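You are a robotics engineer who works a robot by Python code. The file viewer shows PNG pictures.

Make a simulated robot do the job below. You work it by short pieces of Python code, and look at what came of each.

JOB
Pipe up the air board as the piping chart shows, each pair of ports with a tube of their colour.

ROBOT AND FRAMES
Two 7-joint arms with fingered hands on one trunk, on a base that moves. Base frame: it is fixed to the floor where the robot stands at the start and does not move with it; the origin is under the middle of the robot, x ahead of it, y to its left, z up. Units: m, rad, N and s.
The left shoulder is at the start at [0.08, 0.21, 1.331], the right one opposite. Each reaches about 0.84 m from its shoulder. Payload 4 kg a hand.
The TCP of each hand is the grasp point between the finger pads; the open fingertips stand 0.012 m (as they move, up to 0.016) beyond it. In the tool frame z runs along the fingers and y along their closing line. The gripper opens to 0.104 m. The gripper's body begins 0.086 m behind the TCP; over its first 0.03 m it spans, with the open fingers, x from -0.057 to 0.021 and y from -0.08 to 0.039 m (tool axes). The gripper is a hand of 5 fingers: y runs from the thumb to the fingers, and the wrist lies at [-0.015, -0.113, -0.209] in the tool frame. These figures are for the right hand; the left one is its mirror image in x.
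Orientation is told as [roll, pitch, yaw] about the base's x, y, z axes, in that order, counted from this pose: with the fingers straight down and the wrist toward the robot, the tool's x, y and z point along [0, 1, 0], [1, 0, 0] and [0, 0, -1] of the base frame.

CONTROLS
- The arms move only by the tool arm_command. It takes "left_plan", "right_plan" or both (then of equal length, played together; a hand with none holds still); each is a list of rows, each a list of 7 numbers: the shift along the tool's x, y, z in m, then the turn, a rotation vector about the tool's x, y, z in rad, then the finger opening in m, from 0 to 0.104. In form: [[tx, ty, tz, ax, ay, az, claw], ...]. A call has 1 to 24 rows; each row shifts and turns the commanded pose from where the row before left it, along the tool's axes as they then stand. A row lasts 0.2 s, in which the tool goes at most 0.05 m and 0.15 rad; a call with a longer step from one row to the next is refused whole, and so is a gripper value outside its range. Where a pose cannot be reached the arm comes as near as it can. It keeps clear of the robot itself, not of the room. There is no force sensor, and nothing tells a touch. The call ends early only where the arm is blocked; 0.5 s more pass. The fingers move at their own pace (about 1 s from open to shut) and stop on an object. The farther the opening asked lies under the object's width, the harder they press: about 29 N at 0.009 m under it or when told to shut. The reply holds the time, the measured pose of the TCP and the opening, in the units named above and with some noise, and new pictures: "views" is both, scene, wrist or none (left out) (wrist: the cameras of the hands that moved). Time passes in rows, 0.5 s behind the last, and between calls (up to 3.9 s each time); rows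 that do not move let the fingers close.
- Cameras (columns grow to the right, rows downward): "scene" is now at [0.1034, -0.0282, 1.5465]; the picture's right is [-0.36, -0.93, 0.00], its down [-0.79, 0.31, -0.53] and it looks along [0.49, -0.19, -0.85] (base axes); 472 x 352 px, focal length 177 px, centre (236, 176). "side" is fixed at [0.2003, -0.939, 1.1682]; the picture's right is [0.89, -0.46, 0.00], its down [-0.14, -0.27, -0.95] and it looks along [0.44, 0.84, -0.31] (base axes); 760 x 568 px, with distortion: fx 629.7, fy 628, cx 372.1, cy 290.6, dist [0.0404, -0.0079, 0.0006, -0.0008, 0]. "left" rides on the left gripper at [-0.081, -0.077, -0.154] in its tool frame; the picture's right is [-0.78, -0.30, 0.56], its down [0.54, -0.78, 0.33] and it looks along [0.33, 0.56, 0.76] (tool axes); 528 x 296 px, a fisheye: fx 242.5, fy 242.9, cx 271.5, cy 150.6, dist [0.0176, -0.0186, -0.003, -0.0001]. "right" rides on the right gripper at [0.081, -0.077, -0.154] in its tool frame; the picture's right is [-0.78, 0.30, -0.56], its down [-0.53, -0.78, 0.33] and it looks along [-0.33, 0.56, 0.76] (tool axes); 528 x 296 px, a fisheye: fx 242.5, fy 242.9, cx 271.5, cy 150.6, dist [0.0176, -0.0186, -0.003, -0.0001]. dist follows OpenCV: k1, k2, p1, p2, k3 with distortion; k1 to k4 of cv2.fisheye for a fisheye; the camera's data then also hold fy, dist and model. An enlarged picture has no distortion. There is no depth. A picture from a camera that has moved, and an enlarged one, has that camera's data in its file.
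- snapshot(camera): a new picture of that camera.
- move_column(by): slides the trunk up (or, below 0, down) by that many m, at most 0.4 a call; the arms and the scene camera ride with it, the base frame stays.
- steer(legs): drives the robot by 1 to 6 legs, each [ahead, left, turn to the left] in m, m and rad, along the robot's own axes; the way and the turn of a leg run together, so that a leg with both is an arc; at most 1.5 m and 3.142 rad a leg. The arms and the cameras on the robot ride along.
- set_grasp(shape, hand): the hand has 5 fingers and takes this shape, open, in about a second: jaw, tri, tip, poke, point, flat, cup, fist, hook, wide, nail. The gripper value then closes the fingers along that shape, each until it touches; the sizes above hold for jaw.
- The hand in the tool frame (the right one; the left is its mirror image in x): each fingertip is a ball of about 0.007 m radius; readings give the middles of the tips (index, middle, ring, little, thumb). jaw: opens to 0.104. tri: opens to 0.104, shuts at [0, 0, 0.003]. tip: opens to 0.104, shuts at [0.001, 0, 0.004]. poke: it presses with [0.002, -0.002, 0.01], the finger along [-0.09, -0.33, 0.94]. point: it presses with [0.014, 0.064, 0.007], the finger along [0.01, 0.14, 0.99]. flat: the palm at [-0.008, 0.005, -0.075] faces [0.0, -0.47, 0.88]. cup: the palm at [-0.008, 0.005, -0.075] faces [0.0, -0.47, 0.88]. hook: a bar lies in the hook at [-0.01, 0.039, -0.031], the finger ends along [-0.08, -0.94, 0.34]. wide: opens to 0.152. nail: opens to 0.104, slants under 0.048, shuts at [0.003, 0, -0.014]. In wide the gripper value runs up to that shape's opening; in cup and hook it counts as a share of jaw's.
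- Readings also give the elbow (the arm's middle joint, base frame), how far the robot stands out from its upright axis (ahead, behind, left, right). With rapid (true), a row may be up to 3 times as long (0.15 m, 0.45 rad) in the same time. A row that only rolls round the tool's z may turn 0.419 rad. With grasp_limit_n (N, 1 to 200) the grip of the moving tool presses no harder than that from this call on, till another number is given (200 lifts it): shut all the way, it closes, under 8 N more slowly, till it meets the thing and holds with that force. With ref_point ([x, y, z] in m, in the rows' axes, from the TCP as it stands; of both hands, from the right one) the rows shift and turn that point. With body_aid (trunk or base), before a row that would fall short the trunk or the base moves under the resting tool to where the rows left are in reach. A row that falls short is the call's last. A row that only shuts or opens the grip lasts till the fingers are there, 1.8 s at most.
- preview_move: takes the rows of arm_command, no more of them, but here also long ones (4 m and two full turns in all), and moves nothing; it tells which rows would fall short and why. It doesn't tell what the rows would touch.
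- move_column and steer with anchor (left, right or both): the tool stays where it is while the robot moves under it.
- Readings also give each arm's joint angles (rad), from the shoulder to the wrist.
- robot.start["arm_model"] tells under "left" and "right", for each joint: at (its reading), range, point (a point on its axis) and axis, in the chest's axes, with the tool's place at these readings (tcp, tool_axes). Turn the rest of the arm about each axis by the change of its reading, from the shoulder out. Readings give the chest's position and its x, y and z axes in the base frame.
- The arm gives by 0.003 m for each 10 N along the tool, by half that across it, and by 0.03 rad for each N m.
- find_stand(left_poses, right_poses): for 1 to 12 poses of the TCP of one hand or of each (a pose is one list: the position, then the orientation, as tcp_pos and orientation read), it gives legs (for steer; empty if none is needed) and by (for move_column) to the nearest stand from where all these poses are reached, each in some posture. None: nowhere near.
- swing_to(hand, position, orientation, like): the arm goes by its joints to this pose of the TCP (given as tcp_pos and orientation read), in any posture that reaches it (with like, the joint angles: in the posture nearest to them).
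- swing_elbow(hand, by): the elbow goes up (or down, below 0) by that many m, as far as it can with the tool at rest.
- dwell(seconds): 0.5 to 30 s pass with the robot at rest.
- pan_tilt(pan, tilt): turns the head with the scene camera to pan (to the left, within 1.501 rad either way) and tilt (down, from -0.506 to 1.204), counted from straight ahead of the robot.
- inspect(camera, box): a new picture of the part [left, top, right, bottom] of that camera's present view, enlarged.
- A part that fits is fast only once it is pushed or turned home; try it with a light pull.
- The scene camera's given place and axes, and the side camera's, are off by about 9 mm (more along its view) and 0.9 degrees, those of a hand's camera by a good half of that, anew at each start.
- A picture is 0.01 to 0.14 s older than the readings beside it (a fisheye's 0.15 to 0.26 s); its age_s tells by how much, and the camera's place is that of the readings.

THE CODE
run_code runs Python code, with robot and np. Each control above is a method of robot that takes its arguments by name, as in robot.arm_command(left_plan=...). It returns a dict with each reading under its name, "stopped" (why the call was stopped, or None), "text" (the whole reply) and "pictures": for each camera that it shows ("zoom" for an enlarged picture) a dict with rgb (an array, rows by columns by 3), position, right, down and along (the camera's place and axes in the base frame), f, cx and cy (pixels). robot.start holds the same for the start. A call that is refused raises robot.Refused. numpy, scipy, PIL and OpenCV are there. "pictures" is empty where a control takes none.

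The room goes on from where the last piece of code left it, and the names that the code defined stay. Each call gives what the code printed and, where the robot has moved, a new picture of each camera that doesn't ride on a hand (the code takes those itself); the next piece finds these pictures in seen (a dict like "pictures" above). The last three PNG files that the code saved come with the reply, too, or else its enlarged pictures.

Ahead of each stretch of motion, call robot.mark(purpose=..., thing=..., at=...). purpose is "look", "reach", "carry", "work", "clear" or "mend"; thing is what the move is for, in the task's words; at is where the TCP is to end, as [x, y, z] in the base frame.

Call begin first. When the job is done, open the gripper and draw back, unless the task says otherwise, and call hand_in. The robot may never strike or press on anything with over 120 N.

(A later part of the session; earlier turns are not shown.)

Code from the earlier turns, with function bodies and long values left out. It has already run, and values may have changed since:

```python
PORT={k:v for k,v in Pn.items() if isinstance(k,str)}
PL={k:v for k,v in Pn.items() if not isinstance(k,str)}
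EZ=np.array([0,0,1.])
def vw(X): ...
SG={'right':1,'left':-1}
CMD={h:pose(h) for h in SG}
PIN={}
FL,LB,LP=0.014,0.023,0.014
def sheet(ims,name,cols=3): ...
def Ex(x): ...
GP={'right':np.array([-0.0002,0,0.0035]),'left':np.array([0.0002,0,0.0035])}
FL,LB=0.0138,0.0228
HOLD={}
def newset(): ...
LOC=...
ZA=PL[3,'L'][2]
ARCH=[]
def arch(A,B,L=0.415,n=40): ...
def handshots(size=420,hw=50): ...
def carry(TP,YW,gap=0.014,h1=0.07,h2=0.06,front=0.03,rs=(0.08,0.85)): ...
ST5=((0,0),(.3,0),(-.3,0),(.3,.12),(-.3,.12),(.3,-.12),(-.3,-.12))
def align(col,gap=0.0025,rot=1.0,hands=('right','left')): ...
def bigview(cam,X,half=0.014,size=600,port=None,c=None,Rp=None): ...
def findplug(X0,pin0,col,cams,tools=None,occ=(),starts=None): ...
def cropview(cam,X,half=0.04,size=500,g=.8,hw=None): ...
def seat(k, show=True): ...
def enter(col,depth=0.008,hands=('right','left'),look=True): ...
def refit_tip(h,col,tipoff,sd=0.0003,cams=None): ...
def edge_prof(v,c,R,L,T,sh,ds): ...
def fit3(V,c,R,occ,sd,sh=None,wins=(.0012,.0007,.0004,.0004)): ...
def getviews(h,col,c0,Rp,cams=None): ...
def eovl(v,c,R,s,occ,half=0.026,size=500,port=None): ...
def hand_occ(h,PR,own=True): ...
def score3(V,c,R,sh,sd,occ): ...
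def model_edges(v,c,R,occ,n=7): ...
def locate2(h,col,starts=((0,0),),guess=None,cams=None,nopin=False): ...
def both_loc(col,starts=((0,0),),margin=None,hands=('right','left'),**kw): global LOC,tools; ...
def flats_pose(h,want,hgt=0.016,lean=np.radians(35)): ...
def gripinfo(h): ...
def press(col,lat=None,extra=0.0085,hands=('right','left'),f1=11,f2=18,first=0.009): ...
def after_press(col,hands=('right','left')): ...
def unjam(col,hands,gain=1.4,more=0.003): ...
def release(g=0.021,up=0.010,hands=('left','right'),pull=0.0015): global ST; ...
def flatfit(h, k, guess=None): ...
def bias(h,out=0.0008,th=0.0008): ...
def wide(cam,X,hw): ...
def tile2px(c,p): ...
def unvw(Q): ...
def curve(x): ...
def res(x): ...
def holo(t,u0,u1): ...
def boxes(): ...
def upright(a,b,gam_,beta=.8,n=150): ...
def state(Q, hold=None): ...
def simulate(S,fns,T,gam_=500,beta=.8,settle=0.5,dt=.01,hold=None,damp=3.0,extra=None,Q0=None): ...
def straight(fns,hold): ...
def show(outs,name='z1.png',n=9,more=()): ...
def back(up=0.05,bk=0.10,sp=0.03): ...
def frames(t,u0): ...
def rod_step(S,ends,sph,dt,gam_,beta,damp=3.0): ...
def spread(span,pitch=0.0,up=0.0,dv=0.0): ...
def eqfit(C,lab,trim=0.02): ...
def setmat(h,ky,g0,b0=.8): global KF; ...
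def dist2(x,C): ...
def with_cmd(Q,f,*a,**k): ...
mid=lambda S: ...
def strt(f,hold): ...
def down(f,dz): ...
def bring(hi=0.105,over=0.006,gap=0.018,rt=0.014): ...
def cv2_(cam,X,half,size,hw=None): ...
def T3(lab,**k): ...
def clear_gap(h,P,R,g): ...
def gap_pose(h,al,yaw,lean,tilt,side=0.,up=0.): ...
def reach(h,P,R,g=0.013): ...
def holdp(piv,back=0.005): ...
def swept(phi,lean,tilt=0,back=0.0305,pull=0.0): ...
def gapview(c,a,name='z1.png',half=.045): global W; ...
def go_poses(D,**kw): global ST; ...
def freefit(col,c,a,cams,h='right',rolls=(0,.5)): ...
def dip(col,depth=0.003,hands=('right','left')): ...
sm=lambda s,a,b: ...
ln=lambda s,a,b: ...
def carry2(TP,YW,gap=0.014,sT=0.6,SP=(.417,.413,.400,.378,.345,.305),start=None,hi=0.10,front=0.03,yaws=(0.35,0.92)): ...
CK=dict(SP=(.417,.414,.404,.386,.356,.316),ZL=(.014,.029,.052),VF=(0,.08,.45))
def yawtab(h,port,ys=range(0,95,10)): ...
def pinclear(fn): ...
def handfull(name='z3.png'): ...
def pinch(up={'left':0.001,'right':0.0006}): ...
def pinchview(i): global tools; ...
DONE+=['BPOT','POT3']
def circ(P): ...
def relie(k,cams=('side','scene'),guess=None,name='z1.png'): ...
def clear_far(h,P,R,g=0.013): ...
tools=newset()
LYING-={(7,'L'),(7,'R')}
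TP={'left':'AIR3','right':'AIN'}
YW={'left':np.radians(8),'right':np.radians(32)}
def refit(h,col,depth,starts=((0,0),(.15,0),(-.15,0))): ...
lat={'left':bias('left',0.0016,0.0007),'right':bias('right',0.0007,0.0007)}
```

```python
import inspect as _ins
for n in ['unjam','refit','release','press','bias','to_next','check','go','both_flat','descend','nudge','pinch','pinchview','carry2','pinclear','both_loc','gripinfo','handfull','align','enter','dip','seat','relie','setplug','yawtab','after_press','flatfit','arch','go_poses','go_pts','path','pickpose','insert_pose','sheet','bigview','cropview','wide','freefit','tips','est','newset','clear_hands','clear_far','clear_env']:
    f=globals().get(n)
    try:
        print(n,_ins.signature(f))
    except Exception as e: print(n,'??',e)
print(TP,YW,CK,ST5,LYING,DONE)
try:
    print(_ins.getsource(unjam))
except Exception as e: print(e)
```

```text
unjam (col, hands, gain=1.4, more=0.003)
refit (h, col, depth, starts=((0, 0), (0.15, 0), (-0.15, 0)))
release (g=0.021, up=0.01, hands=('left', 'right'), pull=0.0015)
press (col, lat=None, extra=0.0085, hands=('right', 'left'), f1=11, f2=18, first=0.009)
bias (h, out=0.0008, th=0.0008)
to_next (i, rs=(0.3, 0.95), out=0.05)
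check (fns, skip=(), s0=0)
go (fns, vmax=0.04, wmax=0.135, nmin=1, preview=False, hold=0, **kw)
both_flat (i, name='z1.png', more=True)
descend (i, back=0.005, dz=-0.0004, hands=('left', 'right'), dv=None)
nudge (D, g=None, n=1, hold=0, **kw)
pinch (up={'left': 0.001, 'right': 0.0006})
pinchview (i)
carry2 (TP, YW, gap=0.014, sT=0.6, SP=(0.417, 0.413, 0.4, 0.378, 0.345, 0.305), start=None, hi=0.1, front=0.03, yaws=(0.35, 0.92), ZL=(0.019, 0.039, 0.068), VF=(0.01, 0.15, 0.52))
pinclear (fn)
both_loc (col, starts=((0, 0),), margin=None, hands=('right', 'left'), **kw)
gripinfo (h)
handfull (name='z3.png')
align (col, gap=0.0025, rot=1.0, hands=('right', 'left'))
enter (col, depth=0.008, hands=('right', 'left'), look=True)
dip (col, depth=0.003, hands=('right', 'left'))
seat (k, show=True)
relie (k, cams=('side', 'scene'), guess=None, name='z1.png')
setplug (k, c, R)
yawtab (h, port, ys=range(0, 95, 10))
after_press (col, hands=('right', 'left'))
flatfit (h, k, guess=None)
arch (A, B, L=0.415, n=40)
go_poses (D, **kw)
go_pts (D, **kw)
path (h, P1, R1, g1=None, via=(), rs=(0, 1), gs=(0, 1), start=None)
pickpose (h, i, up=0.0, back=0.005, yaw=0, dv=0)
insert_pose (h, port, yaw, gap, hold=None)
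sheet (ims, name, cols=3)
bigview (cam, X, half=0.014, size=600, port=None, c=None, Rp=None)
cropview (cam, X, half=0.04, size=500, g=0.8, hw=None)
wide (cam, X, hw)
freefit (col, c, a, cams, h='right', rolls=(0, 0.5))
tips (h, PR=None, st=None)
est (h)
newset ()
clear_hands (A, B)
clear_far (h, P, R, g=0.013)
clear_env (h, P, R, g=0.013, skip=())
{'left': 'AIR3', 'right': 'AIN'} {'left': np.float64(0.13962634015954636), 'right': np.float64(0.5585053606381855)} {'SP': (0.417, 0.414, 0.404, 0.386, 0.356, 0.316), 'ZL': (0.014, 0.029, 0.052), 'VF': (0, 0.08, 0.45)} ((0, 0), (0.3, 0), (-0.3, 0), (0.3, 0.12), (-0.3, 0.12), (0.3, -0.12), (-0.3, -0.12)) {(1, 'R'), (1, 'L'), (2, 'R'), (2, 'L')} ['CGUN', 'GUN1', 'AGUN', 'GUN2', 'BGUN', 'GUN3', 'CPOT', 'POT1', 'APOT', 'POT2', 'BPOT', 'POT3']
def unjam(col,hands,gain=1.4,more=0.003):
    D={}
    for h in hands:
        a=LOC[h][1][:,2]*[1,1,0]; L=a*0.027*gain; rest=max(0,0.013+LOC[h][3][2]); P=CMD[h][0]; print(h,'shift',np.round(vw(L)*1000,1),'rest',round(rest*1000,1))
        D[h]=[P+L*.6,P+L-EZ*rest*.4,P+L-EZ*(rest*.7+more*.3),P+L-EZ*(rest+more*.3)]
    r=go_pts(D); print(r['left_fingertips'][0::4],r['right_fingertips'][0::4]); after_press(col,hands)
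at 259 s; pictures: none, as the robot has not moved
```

```python
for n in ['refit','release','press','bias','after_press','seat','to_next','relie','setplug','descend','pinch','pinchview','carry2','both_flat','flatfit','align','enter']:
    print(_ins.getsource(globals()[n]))
robot.mark(purpose='work',thing='blue tube plug into A IN',at=[float(x) for x in CMD['right'][0]-EZ*0.004])
unjam('b',('right',))
```

```text
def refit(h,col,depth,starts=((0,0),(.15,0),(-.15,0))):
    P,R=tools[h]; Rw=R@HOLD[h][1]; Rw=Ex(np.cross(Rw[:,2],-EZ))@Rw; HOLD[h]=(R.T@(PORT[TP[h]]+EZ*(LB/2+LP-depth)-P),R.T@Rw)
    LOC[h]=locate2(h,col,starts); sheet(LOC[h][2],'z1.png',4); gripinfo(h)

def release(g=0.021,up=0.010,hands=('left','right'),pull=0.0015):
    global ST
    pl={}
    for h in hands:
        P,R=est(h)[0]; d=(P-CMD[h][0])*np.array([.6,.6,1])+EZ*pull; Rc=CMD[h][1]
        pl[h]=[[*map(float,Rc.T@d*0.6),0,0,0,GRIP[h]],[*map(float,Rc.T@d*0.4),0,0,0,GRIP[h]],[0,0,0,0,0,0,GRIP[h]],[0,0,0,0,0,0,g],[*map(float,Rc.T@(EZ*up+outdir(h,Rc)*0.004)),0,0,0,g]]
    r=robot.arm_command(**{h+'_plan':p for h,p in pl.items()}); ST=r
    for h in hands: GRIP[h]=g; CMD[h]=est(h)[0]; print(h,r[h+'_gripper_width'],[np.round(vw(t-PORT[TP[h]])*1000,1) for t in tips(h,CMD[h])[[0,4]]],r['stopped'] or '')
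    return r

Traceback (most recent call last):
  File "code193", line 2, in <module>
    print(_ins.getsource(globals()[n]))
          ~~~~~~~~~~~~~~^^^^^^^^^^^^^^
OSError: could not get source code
at 259 s; pictures: none, as the robot has not moved
```

```python
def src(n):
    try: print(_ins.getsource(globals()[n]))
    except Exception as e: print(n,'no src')
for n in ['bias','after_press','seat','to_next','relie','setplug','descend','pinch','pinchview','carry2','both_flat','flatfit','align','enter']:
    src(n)
robot.mark(purpose='work',thing='blue tube plug into A IN',at=[float(x) for x in CMD['right'][0]-EZ*0.004])
unjam('b',('right',))
```

```text
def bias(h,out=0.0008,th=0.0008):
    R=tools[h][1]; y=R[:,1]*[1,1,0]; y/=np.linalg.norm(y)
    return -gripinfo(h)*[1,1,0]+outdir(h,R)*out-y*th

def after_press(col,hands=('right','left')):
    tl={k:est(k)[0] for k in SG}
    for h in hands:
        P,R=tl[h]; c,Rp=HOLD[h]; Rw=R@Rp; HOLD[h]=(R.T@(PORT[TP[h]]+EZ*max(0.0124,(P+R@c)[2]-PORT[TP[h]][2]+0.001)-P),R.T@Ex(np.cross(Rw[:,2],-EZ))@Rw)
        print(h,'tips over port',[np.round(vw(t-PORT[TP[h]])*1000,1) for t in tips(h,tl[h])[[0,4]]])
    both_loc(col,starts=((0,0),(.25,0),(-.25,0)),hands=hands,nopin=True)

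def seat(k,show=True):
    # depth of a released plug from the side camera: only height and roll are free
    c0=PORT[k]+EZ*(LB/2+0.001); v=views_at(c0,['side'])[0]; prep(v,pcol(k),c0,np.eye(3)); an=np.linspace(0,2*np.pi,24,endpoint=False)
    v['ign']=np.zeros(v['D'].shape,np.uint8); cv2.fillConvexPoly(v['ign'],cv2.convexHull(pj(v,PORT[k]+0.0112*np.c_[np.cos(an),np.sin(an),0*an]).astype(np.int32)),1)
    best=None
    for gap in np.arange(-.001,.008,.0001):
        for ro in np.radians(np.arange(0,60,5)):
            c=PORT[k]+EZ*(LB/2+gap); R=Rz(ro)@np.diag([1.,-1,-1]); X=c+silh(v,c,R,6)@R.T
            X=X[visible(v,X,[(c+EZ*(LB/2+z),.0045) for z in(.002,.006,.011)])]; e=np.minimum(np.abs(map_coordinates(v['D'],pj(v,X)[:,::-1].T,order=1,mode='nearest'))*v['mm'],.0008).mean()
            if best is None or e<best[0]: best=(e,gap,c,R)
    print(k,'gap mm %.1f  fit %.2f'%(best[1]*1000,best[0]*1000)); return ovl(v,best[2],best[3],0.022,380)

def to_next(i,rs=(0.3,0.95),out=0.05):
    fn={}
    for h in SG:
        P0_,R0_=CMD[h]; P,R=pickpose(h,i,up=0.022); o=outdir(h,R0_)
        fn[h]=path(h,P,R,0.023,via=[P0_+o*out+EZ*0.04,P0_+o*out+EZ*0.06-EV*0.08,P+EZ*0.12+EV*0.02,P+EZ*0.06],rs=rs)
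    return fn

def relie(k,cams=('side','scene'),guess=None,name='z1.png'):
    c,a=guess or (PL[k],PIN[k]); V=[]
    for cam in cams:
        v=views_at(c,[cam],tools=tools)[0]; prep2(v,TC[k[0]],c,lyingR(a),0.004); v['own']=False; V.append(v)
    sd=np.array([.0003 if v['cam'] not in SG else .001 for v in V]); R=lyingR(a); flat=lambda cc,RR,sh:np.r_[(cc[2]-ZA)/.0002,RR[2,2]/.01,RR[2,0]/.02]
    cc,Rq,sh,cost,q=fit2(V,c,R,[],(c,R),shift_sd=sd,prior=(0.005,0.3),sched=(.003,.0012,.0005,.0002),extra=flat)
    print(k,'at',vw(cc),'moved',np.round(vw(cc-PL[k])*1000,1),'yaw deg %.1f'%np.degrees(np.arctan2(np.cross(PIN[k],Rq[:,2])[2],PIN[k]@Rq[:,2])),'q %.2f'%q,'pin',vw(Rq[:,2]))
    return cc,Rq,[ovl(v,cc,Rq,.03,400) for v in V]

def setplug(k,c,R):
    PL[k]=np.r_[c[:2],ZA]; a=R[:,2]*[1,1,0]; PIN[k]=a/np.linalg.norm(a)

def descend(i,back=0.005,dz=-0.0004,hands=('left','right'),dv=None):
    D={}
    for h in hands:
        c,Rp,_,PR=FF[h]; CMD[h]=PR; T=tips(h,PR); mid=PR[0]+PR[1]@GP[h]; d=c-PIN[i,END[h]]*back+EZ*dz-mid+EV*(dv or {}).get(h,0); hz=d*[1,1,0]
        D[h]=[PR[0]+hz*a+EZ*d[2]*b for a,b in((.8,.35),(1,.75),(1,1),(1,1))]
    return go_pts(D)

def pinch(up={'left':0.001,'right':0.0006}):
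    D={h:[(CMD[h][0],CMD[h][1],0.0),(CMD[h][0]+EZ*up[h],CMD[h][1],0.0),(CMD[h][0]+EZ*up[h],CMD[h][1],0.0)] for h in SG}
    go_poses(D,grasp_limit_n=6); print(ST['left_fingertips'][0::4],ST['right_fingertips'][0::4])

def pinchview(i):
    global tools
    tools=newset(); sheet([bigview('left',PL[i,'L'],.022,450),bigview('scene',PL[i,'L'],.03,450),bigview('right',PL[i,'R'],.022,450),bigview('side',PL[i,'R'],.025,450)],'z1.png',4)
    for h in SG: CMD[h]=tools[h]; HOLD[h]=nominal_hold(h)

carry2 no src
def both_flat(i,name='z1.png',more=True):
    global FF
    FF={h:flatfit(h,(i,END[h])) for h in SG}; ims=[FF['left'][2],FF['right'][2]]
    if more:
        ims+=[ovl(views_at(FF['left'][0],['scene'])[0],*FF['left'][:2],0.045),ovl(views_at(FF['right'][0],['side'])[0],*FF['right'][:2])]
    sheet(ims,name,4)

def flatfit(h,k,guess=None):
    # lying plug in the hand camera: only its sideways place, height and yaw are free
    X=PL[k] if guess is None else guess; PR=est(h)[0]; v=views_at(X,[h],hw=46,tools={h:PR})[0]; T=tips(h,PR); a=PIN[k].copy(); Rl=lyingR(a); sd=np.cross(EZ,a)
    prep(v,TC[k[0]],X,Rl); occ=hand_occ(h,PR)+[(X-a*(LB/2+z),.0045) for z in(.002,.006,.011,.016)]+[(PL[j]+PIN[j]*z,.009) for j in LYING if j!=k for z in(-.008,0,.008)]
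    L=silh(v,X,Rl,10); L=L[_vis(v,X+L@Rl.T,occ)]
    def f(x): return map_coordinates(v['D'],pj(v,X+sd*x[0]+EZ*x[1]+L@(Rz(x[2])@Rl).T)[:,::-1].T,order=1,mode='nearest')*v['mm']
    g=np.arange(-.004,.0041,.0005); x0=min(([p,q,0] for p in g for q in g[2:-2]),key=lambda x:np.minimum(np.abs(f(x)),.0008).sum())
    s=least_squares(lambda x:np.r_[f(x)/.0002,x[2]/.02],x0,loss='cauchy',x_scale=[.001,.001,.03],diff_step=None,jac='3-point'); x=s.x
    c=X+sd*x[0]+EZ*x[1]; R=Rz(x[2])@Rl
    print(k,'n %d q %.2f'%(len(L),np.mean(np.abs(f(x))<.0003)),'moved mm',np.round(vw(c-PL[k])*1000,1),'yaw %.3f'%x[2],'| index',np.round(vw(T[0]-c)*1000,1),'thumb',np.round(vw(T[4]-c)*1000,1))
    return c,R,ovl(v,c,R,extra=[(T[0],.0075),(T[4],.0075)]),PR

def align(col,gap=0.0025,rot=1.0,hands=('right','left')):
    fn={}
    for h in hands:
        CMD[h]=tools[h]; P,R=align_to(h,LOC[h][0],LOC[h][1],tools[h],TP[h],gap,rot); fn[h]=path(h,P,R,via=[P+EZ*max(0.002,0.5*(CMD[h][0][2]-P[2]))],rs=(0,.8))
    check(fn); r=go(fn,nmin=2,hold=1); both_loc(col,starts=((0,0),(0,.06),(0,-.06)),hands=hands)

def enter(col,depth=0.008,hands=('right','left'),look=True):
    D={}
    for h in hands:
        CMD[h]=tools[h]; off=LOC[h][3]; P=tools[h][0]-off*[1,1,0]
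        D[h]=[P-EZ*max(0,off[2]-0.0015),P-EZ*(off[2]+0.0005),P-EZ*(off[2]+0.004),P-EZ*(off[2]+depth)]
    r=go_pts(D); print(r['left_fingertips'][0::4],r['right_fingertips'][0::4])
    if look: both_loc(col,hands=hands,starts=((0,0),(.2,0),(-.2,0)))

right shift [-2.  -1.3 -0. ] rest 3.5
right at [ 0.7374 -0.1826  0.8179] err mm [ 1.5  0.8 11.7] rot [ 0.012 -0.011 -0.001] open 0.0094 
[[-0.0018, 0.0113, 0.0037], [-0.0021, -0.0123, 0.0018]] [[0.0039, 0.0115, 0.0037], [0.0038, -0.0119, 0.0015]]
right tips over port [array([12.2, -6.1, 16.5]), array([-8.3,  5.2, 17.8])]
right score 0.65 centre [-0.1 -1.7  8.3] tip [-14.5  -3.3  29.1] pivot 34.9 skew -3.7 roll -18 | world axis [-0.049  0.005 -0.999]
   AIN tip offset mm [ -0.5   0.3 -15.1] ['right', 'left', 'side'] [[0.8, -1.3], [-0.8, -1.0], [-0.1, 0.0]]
at 260 s; pictures: scene, side, z1.png
```

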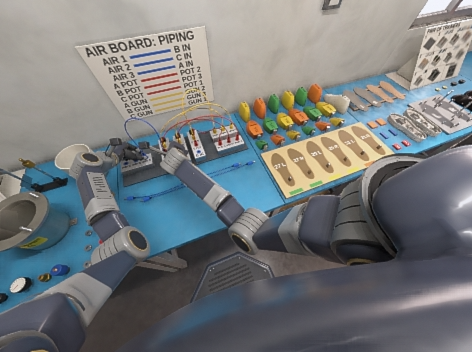

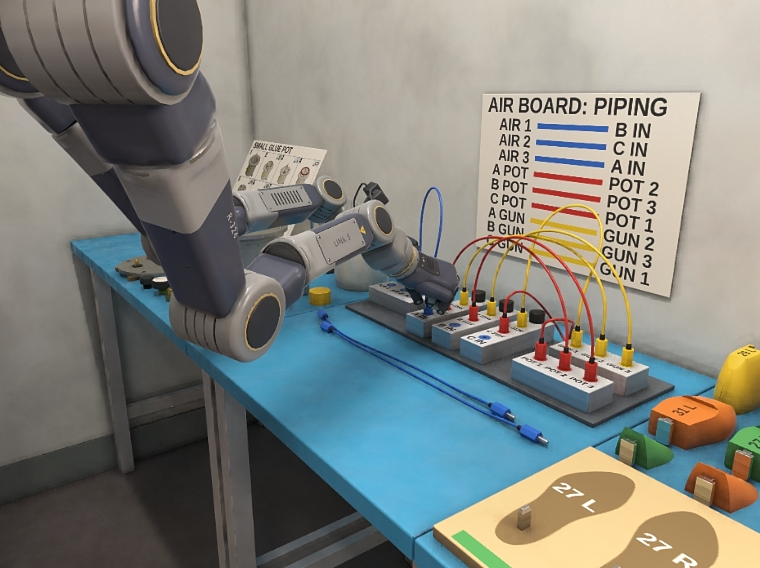

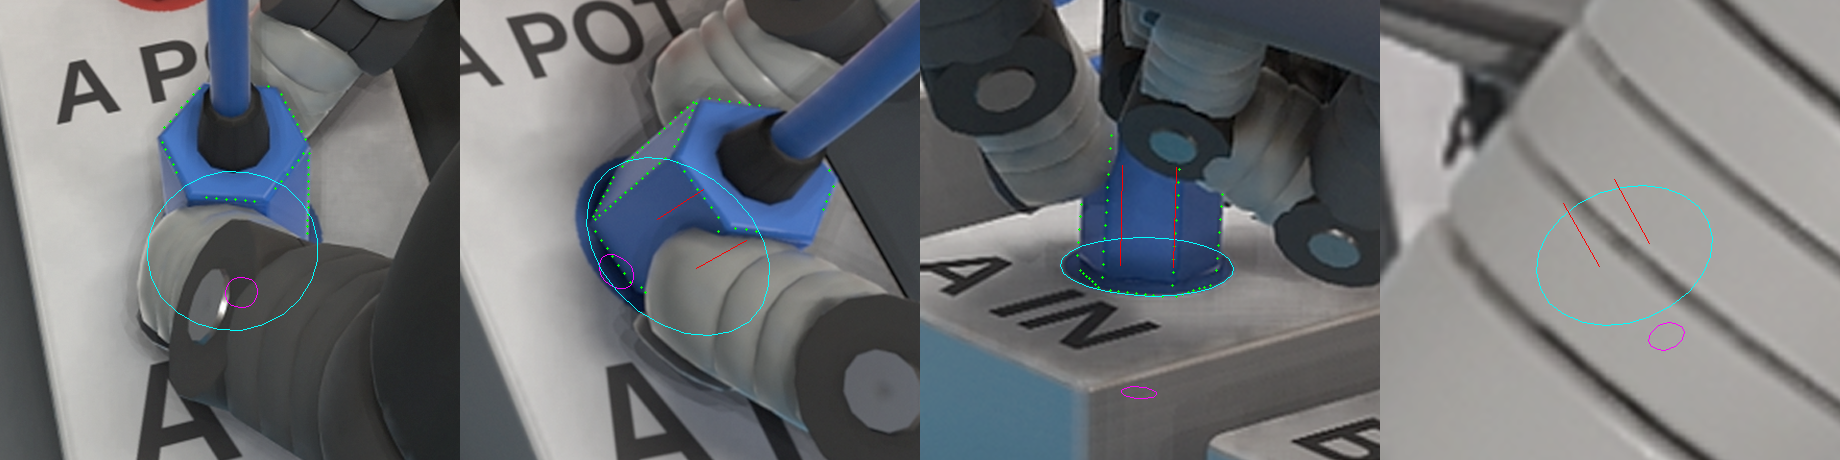

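```python
tools=newset()
sheet([seat('AIN'),bigview('side',PORT['AIN']+EZ*.006,.018,600),bigview('left',PORT['AIN']+EZ*.006,.018,600)],'z2.png',3)
```

```text
AIN gap mm 0.4  fit 0.60
at 260 s; pictures: z2.png
```

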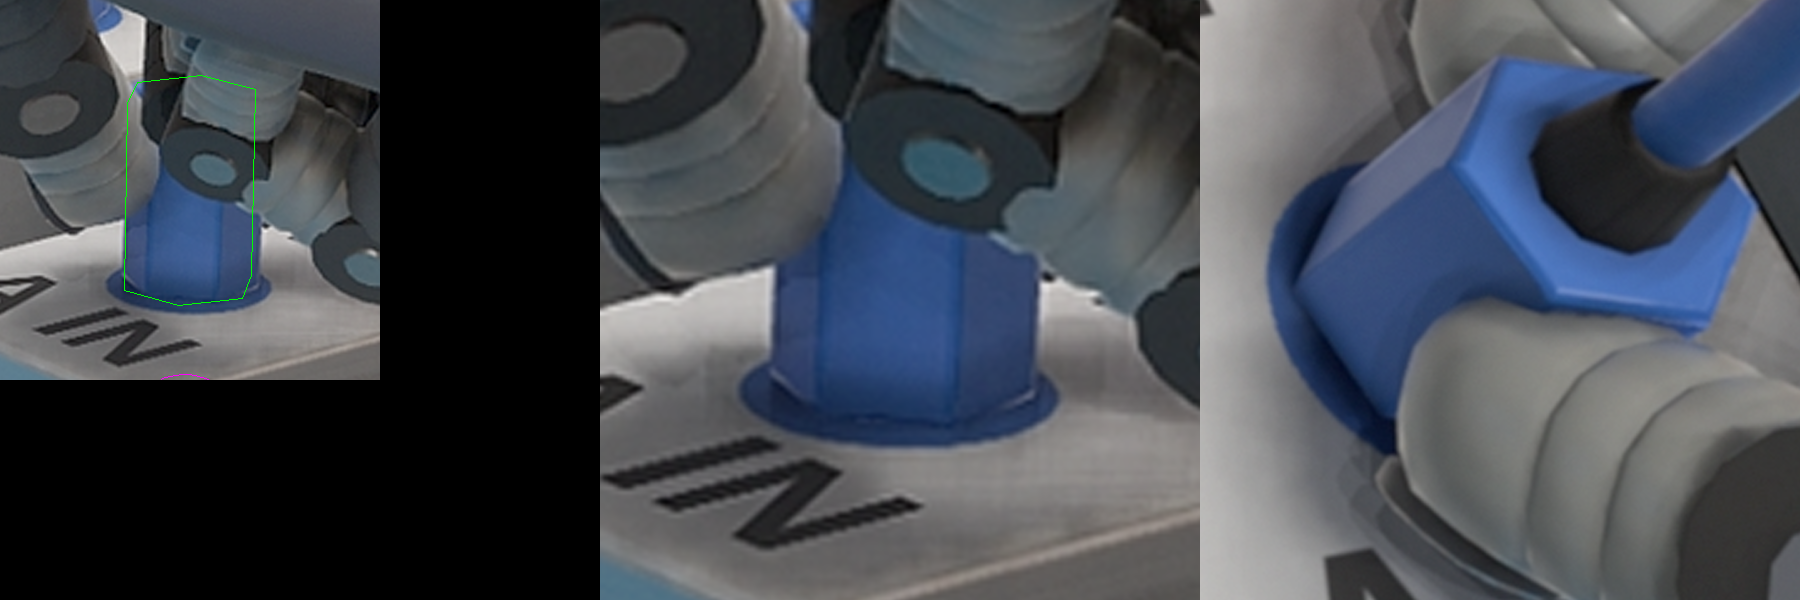

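```python
robot.mark(purpose='clear',thing='blue tube AIR 3 - A IN',at=[float(x) for x in tools['right'][0]+EZ*0.011])
release()
DONE+=['AIR3','AIN']; ARCH.append(arch(PORT['AIR3'],PORT['AIN']))
tools=newset(); ims=[]; RL={}
for k in [(2,'L'),(1,'L'),(2,'R'),(1,'R')]:
    RL[k]=relie(k); ims+=RL[k][2]
sheet(ims,'z1.png',4)
sheet([seat('AIN'),seat('AIR3')],'z2.png',3)
```

```text
left 0.0211 [array([17.5,  9. , 25.7]), array([-18.4,   5.7,  24.6])] 
right 0.0213 [array([ 14.9, -15.3,  25.3]), array([-15.5,   3.2,  26. ])] 
(2, 'L') at [ 0.6089 -0.058   0.7675] moved [-1.4 -0.1  0.2] yaw deg 6.9 q 0.44 pin [-0.1378  0.9904 -0.0128]
(1, 'L') at [0.6364 0.0024 0.7672] moved [-5.8 -2.  -0.1] yaw deg -12.6 q 0.68 pin [0.2423 0.9702 0.0056]
(2, 'R') at [ 0.6171 -0.514   0.7675] moved [-1.  -0.3  0.1] yaw deg 0.2 q 0.86 pin [ 0.0206 -0.9998 -0.0052]
(1, 'R') at [ 0.6304 -0.4517  0.7674] moved [-0.7 -0.3  0.1] yaw deg 1.2 q 0.70 pin [-0.0033 -0.9996 -0.0294]
AIN gap mm 0.6  fit 0.38
AIR3 gap mm 3.1  fit 0.63
at 262 s; pictures: scene, side, z1.png, z2.png
```

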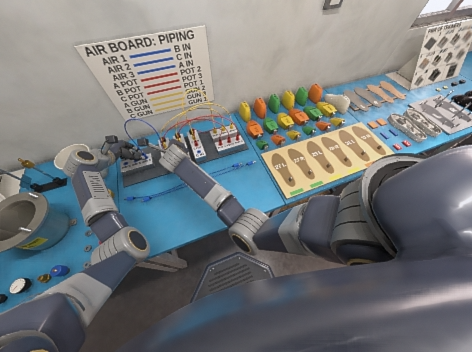

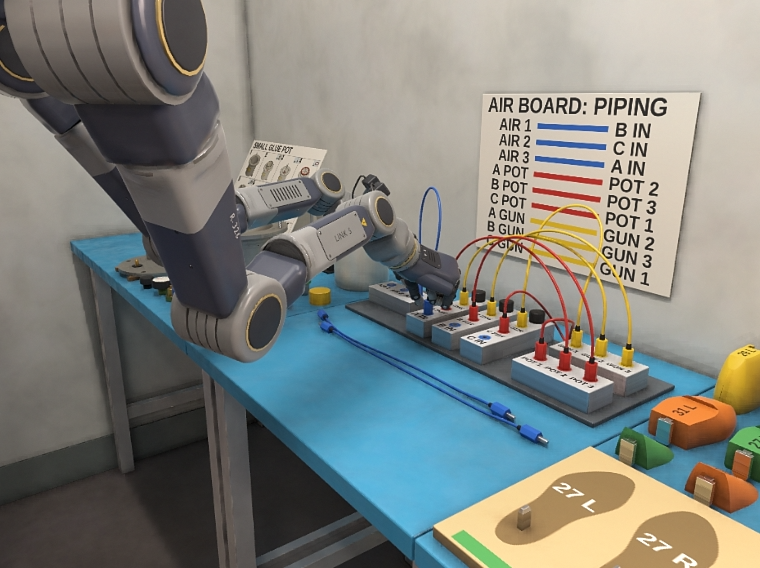

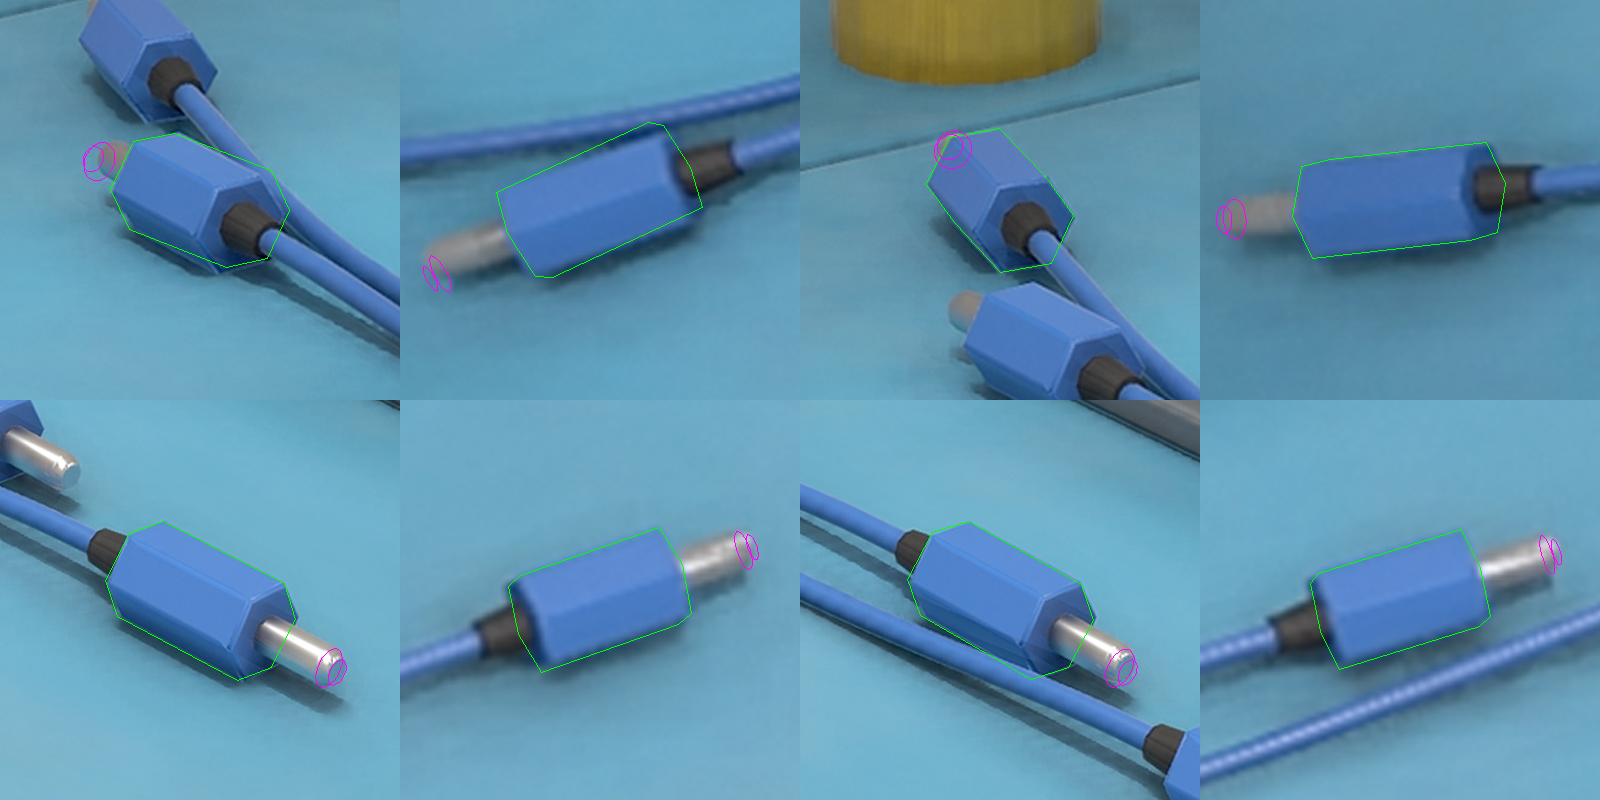

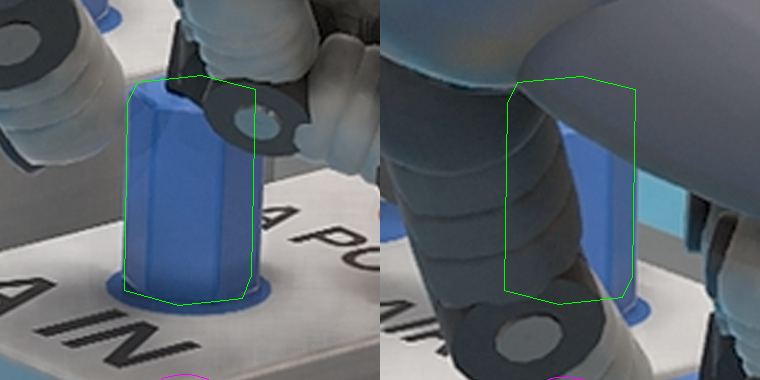

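```python
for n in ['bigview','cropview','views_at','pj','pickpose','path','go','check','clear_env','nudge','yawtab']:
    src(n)
print({k:(np.round(vw(PL[k]),4),np.round(vw(PIN[k]),3)) for k in LYING}); print(LB,LP,GP,ZA)
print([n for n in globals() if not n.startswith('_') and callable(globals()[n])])
sheet([bigview('scene',PL[2,'L'],.06,900),bigview('side',PL[2,'L'],.05,900)],'z1.png',2)
sheet([bigview('scene',PL[1,'R'],.06,900),bigview('side',PL[1,'R'],.05,900)],'z2.png',2)
```

```text
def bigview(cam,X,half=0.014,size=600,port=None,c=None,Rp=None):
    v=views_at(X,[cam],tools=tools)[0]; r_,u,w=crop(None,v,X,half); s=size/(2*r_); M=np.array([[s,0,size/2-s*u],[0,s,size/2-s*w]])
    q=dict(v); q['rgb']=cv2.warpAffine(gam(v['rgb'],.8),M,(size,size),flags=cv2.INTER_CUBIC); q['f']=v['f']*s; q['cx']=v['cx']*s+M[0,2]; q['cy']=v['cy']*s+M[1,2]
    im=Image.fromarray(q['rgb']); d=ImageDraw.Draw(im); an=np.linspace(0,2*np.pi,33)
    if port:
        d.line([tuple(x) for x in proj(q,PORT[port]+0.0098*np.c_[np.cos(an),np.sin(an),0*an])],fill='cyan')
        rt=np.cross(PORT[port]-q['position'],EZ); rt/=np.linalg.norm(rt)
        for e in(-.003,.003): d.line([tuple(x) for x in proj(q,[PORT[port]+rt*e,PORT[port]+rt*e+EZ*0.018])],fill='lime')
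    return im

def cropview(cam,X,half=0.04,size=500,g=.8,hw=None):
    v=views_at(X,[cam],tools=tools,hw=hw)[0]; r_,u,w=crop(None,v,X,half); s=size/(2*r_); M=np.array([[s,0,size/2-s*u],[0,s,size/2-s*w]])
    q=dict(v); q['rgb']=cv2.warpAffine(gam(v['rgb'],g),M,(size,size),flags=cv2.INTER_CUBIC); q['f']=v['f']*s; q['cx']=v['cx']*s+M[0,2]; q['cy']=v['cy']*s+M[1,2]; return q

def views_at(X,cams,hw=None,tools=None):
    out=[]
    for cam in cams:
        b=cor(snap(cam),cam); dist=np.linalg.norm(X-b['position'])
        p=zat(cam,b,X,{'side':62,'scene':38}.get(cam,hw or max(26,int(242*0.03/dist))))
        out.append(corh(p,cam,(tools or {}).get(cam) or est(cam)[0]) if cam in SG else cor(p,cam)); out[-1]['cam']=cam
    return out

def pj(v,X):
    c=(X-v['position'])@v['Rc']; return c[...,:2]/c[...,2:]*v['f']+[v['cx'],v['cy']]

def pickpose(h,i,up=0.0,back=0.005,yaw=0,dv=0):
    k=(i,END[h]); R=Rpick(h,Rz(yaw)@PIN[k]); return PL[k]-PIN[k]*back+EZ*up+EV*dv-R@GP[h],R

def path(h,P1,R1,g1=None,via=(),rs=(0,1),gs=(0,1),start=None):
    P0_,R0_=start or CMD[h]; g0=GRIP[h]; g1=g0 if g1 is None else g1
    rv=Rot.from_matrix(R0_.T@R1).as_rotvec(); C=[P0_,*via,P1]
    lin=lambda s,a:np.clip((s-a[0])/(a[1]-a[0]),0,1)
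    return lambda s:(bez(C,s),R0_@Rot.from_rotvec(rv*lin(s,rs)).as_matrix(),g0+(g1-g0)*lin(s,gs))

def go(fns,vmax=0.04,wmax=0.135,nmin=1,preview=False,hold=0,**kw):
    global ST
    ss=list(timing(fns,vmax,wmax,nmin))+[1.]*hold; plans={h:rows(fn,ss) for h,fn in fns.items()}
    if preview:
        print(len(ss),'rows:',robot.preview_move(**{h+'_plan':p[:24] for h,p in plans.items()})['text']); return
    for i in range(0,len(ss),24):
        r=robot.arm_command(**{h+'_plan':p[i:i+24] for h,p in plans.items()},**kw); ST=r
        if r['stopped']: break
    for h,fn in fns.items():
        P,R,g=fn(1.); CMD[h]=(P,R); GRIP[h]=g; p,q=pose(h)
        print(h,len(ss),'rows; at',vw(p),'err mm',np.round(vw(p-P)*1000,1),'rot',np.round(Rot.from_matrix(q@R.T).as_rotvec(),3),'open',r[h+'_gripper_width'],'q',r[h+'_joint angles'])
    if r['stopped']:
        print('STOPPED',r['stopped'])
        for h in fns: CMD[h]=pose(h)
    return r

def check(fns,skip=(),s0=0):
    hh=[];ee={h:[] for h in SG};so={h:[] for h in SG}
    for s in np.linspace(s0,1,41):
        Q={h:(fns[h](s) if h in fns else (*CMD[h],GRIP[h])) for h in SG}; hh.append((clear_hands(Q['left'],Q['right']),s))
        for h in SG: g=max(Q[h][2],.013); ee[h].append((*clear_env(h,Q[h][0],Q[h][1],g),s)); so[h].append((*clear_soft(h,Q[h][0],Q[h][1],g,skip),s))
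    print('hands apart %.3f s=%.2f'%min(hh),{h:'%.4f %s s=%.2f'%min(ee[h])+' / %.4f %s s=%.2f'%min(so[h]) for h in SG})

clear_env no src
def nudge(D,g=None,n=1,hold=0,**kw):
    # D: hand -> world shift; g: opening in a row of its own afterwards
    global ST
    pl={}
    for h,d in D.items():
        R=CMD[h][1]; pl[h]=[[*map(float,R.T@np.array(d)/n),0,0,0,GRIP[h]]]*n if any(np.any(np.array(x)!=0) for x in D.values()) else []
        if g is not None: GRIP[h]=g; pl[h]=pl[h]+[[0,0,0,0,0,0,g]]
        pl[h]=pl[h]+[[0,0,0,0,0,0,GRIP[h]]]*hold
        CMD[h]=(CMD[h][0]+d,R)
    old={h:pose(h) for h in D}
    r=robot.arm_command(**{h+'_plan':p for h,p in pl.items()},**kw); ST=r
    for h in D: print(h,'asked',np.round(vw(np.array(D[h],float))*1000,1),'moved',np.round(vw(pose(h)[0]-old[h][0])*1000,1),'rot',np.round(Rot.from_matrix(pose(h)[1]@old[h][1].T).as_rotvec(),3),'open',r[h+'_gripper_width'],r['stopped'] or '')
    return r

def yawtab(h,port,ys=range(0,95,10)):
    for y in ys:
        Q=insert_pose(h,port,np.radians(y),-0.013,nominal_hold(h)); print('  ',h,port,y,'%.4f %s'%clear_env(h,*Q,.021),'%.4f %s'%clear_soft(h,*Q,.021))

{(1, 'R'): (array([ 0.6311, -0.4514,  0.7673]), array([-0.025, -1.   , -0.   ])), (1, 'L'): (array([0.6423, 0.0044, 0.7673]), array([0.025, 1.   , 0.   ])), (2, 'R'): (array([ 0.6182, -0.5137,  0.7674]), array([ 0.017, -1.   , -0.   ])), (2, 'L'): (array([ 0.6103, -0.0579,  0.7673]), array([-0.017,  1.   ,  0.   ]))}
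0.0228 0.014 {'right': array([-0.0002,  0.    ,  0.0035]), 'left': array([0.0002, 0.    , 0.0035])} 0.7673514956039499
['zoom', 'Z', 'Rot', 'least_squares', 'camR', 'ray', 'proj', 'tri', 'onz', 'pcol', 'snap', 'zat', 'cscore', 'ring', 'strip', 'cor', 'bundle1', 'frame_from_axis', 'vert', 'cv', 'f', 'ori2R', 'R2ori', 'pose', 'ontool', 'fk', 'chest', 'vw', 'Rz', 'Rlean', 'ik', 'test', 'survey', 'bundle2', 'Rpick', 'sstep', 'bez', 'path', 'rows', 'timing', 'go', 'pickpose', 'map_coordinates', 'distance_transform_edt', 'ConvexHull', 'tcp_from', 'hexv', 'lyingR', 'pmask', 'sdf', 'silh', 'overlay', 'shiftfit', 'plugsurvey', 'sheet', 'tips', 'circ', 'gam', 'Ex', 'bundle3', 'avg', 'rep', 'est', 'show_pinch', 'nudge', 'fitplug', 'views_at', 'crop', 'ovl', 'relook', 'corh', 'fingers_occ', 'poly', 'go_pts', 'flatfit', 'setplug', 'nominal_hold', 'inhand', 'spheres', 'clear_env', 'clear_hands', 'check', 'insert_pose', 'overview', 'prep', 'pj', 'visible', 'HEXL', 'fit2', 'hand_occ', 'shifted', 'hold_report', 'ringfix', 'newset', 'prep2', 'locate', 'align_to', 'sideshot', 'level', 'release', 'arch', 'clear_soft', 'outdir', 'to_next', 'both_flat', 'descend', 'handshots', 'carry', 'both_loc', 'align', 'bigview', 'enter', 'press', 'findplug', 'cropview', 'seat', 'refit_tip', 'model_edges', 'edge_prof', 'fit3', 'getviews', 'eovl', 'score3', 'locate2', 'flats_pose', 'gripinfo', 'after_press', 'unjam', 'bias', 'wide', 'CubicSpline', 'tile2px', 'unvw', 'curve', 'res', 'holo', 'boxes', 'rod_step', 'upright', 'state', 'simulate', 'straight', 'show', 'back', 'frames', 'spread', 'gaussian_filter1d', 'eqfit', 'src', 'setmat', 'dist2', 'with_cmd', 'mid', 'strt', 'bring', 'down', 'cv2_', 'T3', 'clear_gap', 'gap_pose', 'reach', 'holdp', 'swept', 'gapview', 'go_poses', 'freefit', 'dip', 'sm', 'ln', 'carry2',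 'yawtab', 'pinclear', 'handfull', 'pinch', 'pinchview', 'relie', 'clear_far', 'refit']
at 262 s; pictures: z1.png, z2.png
```

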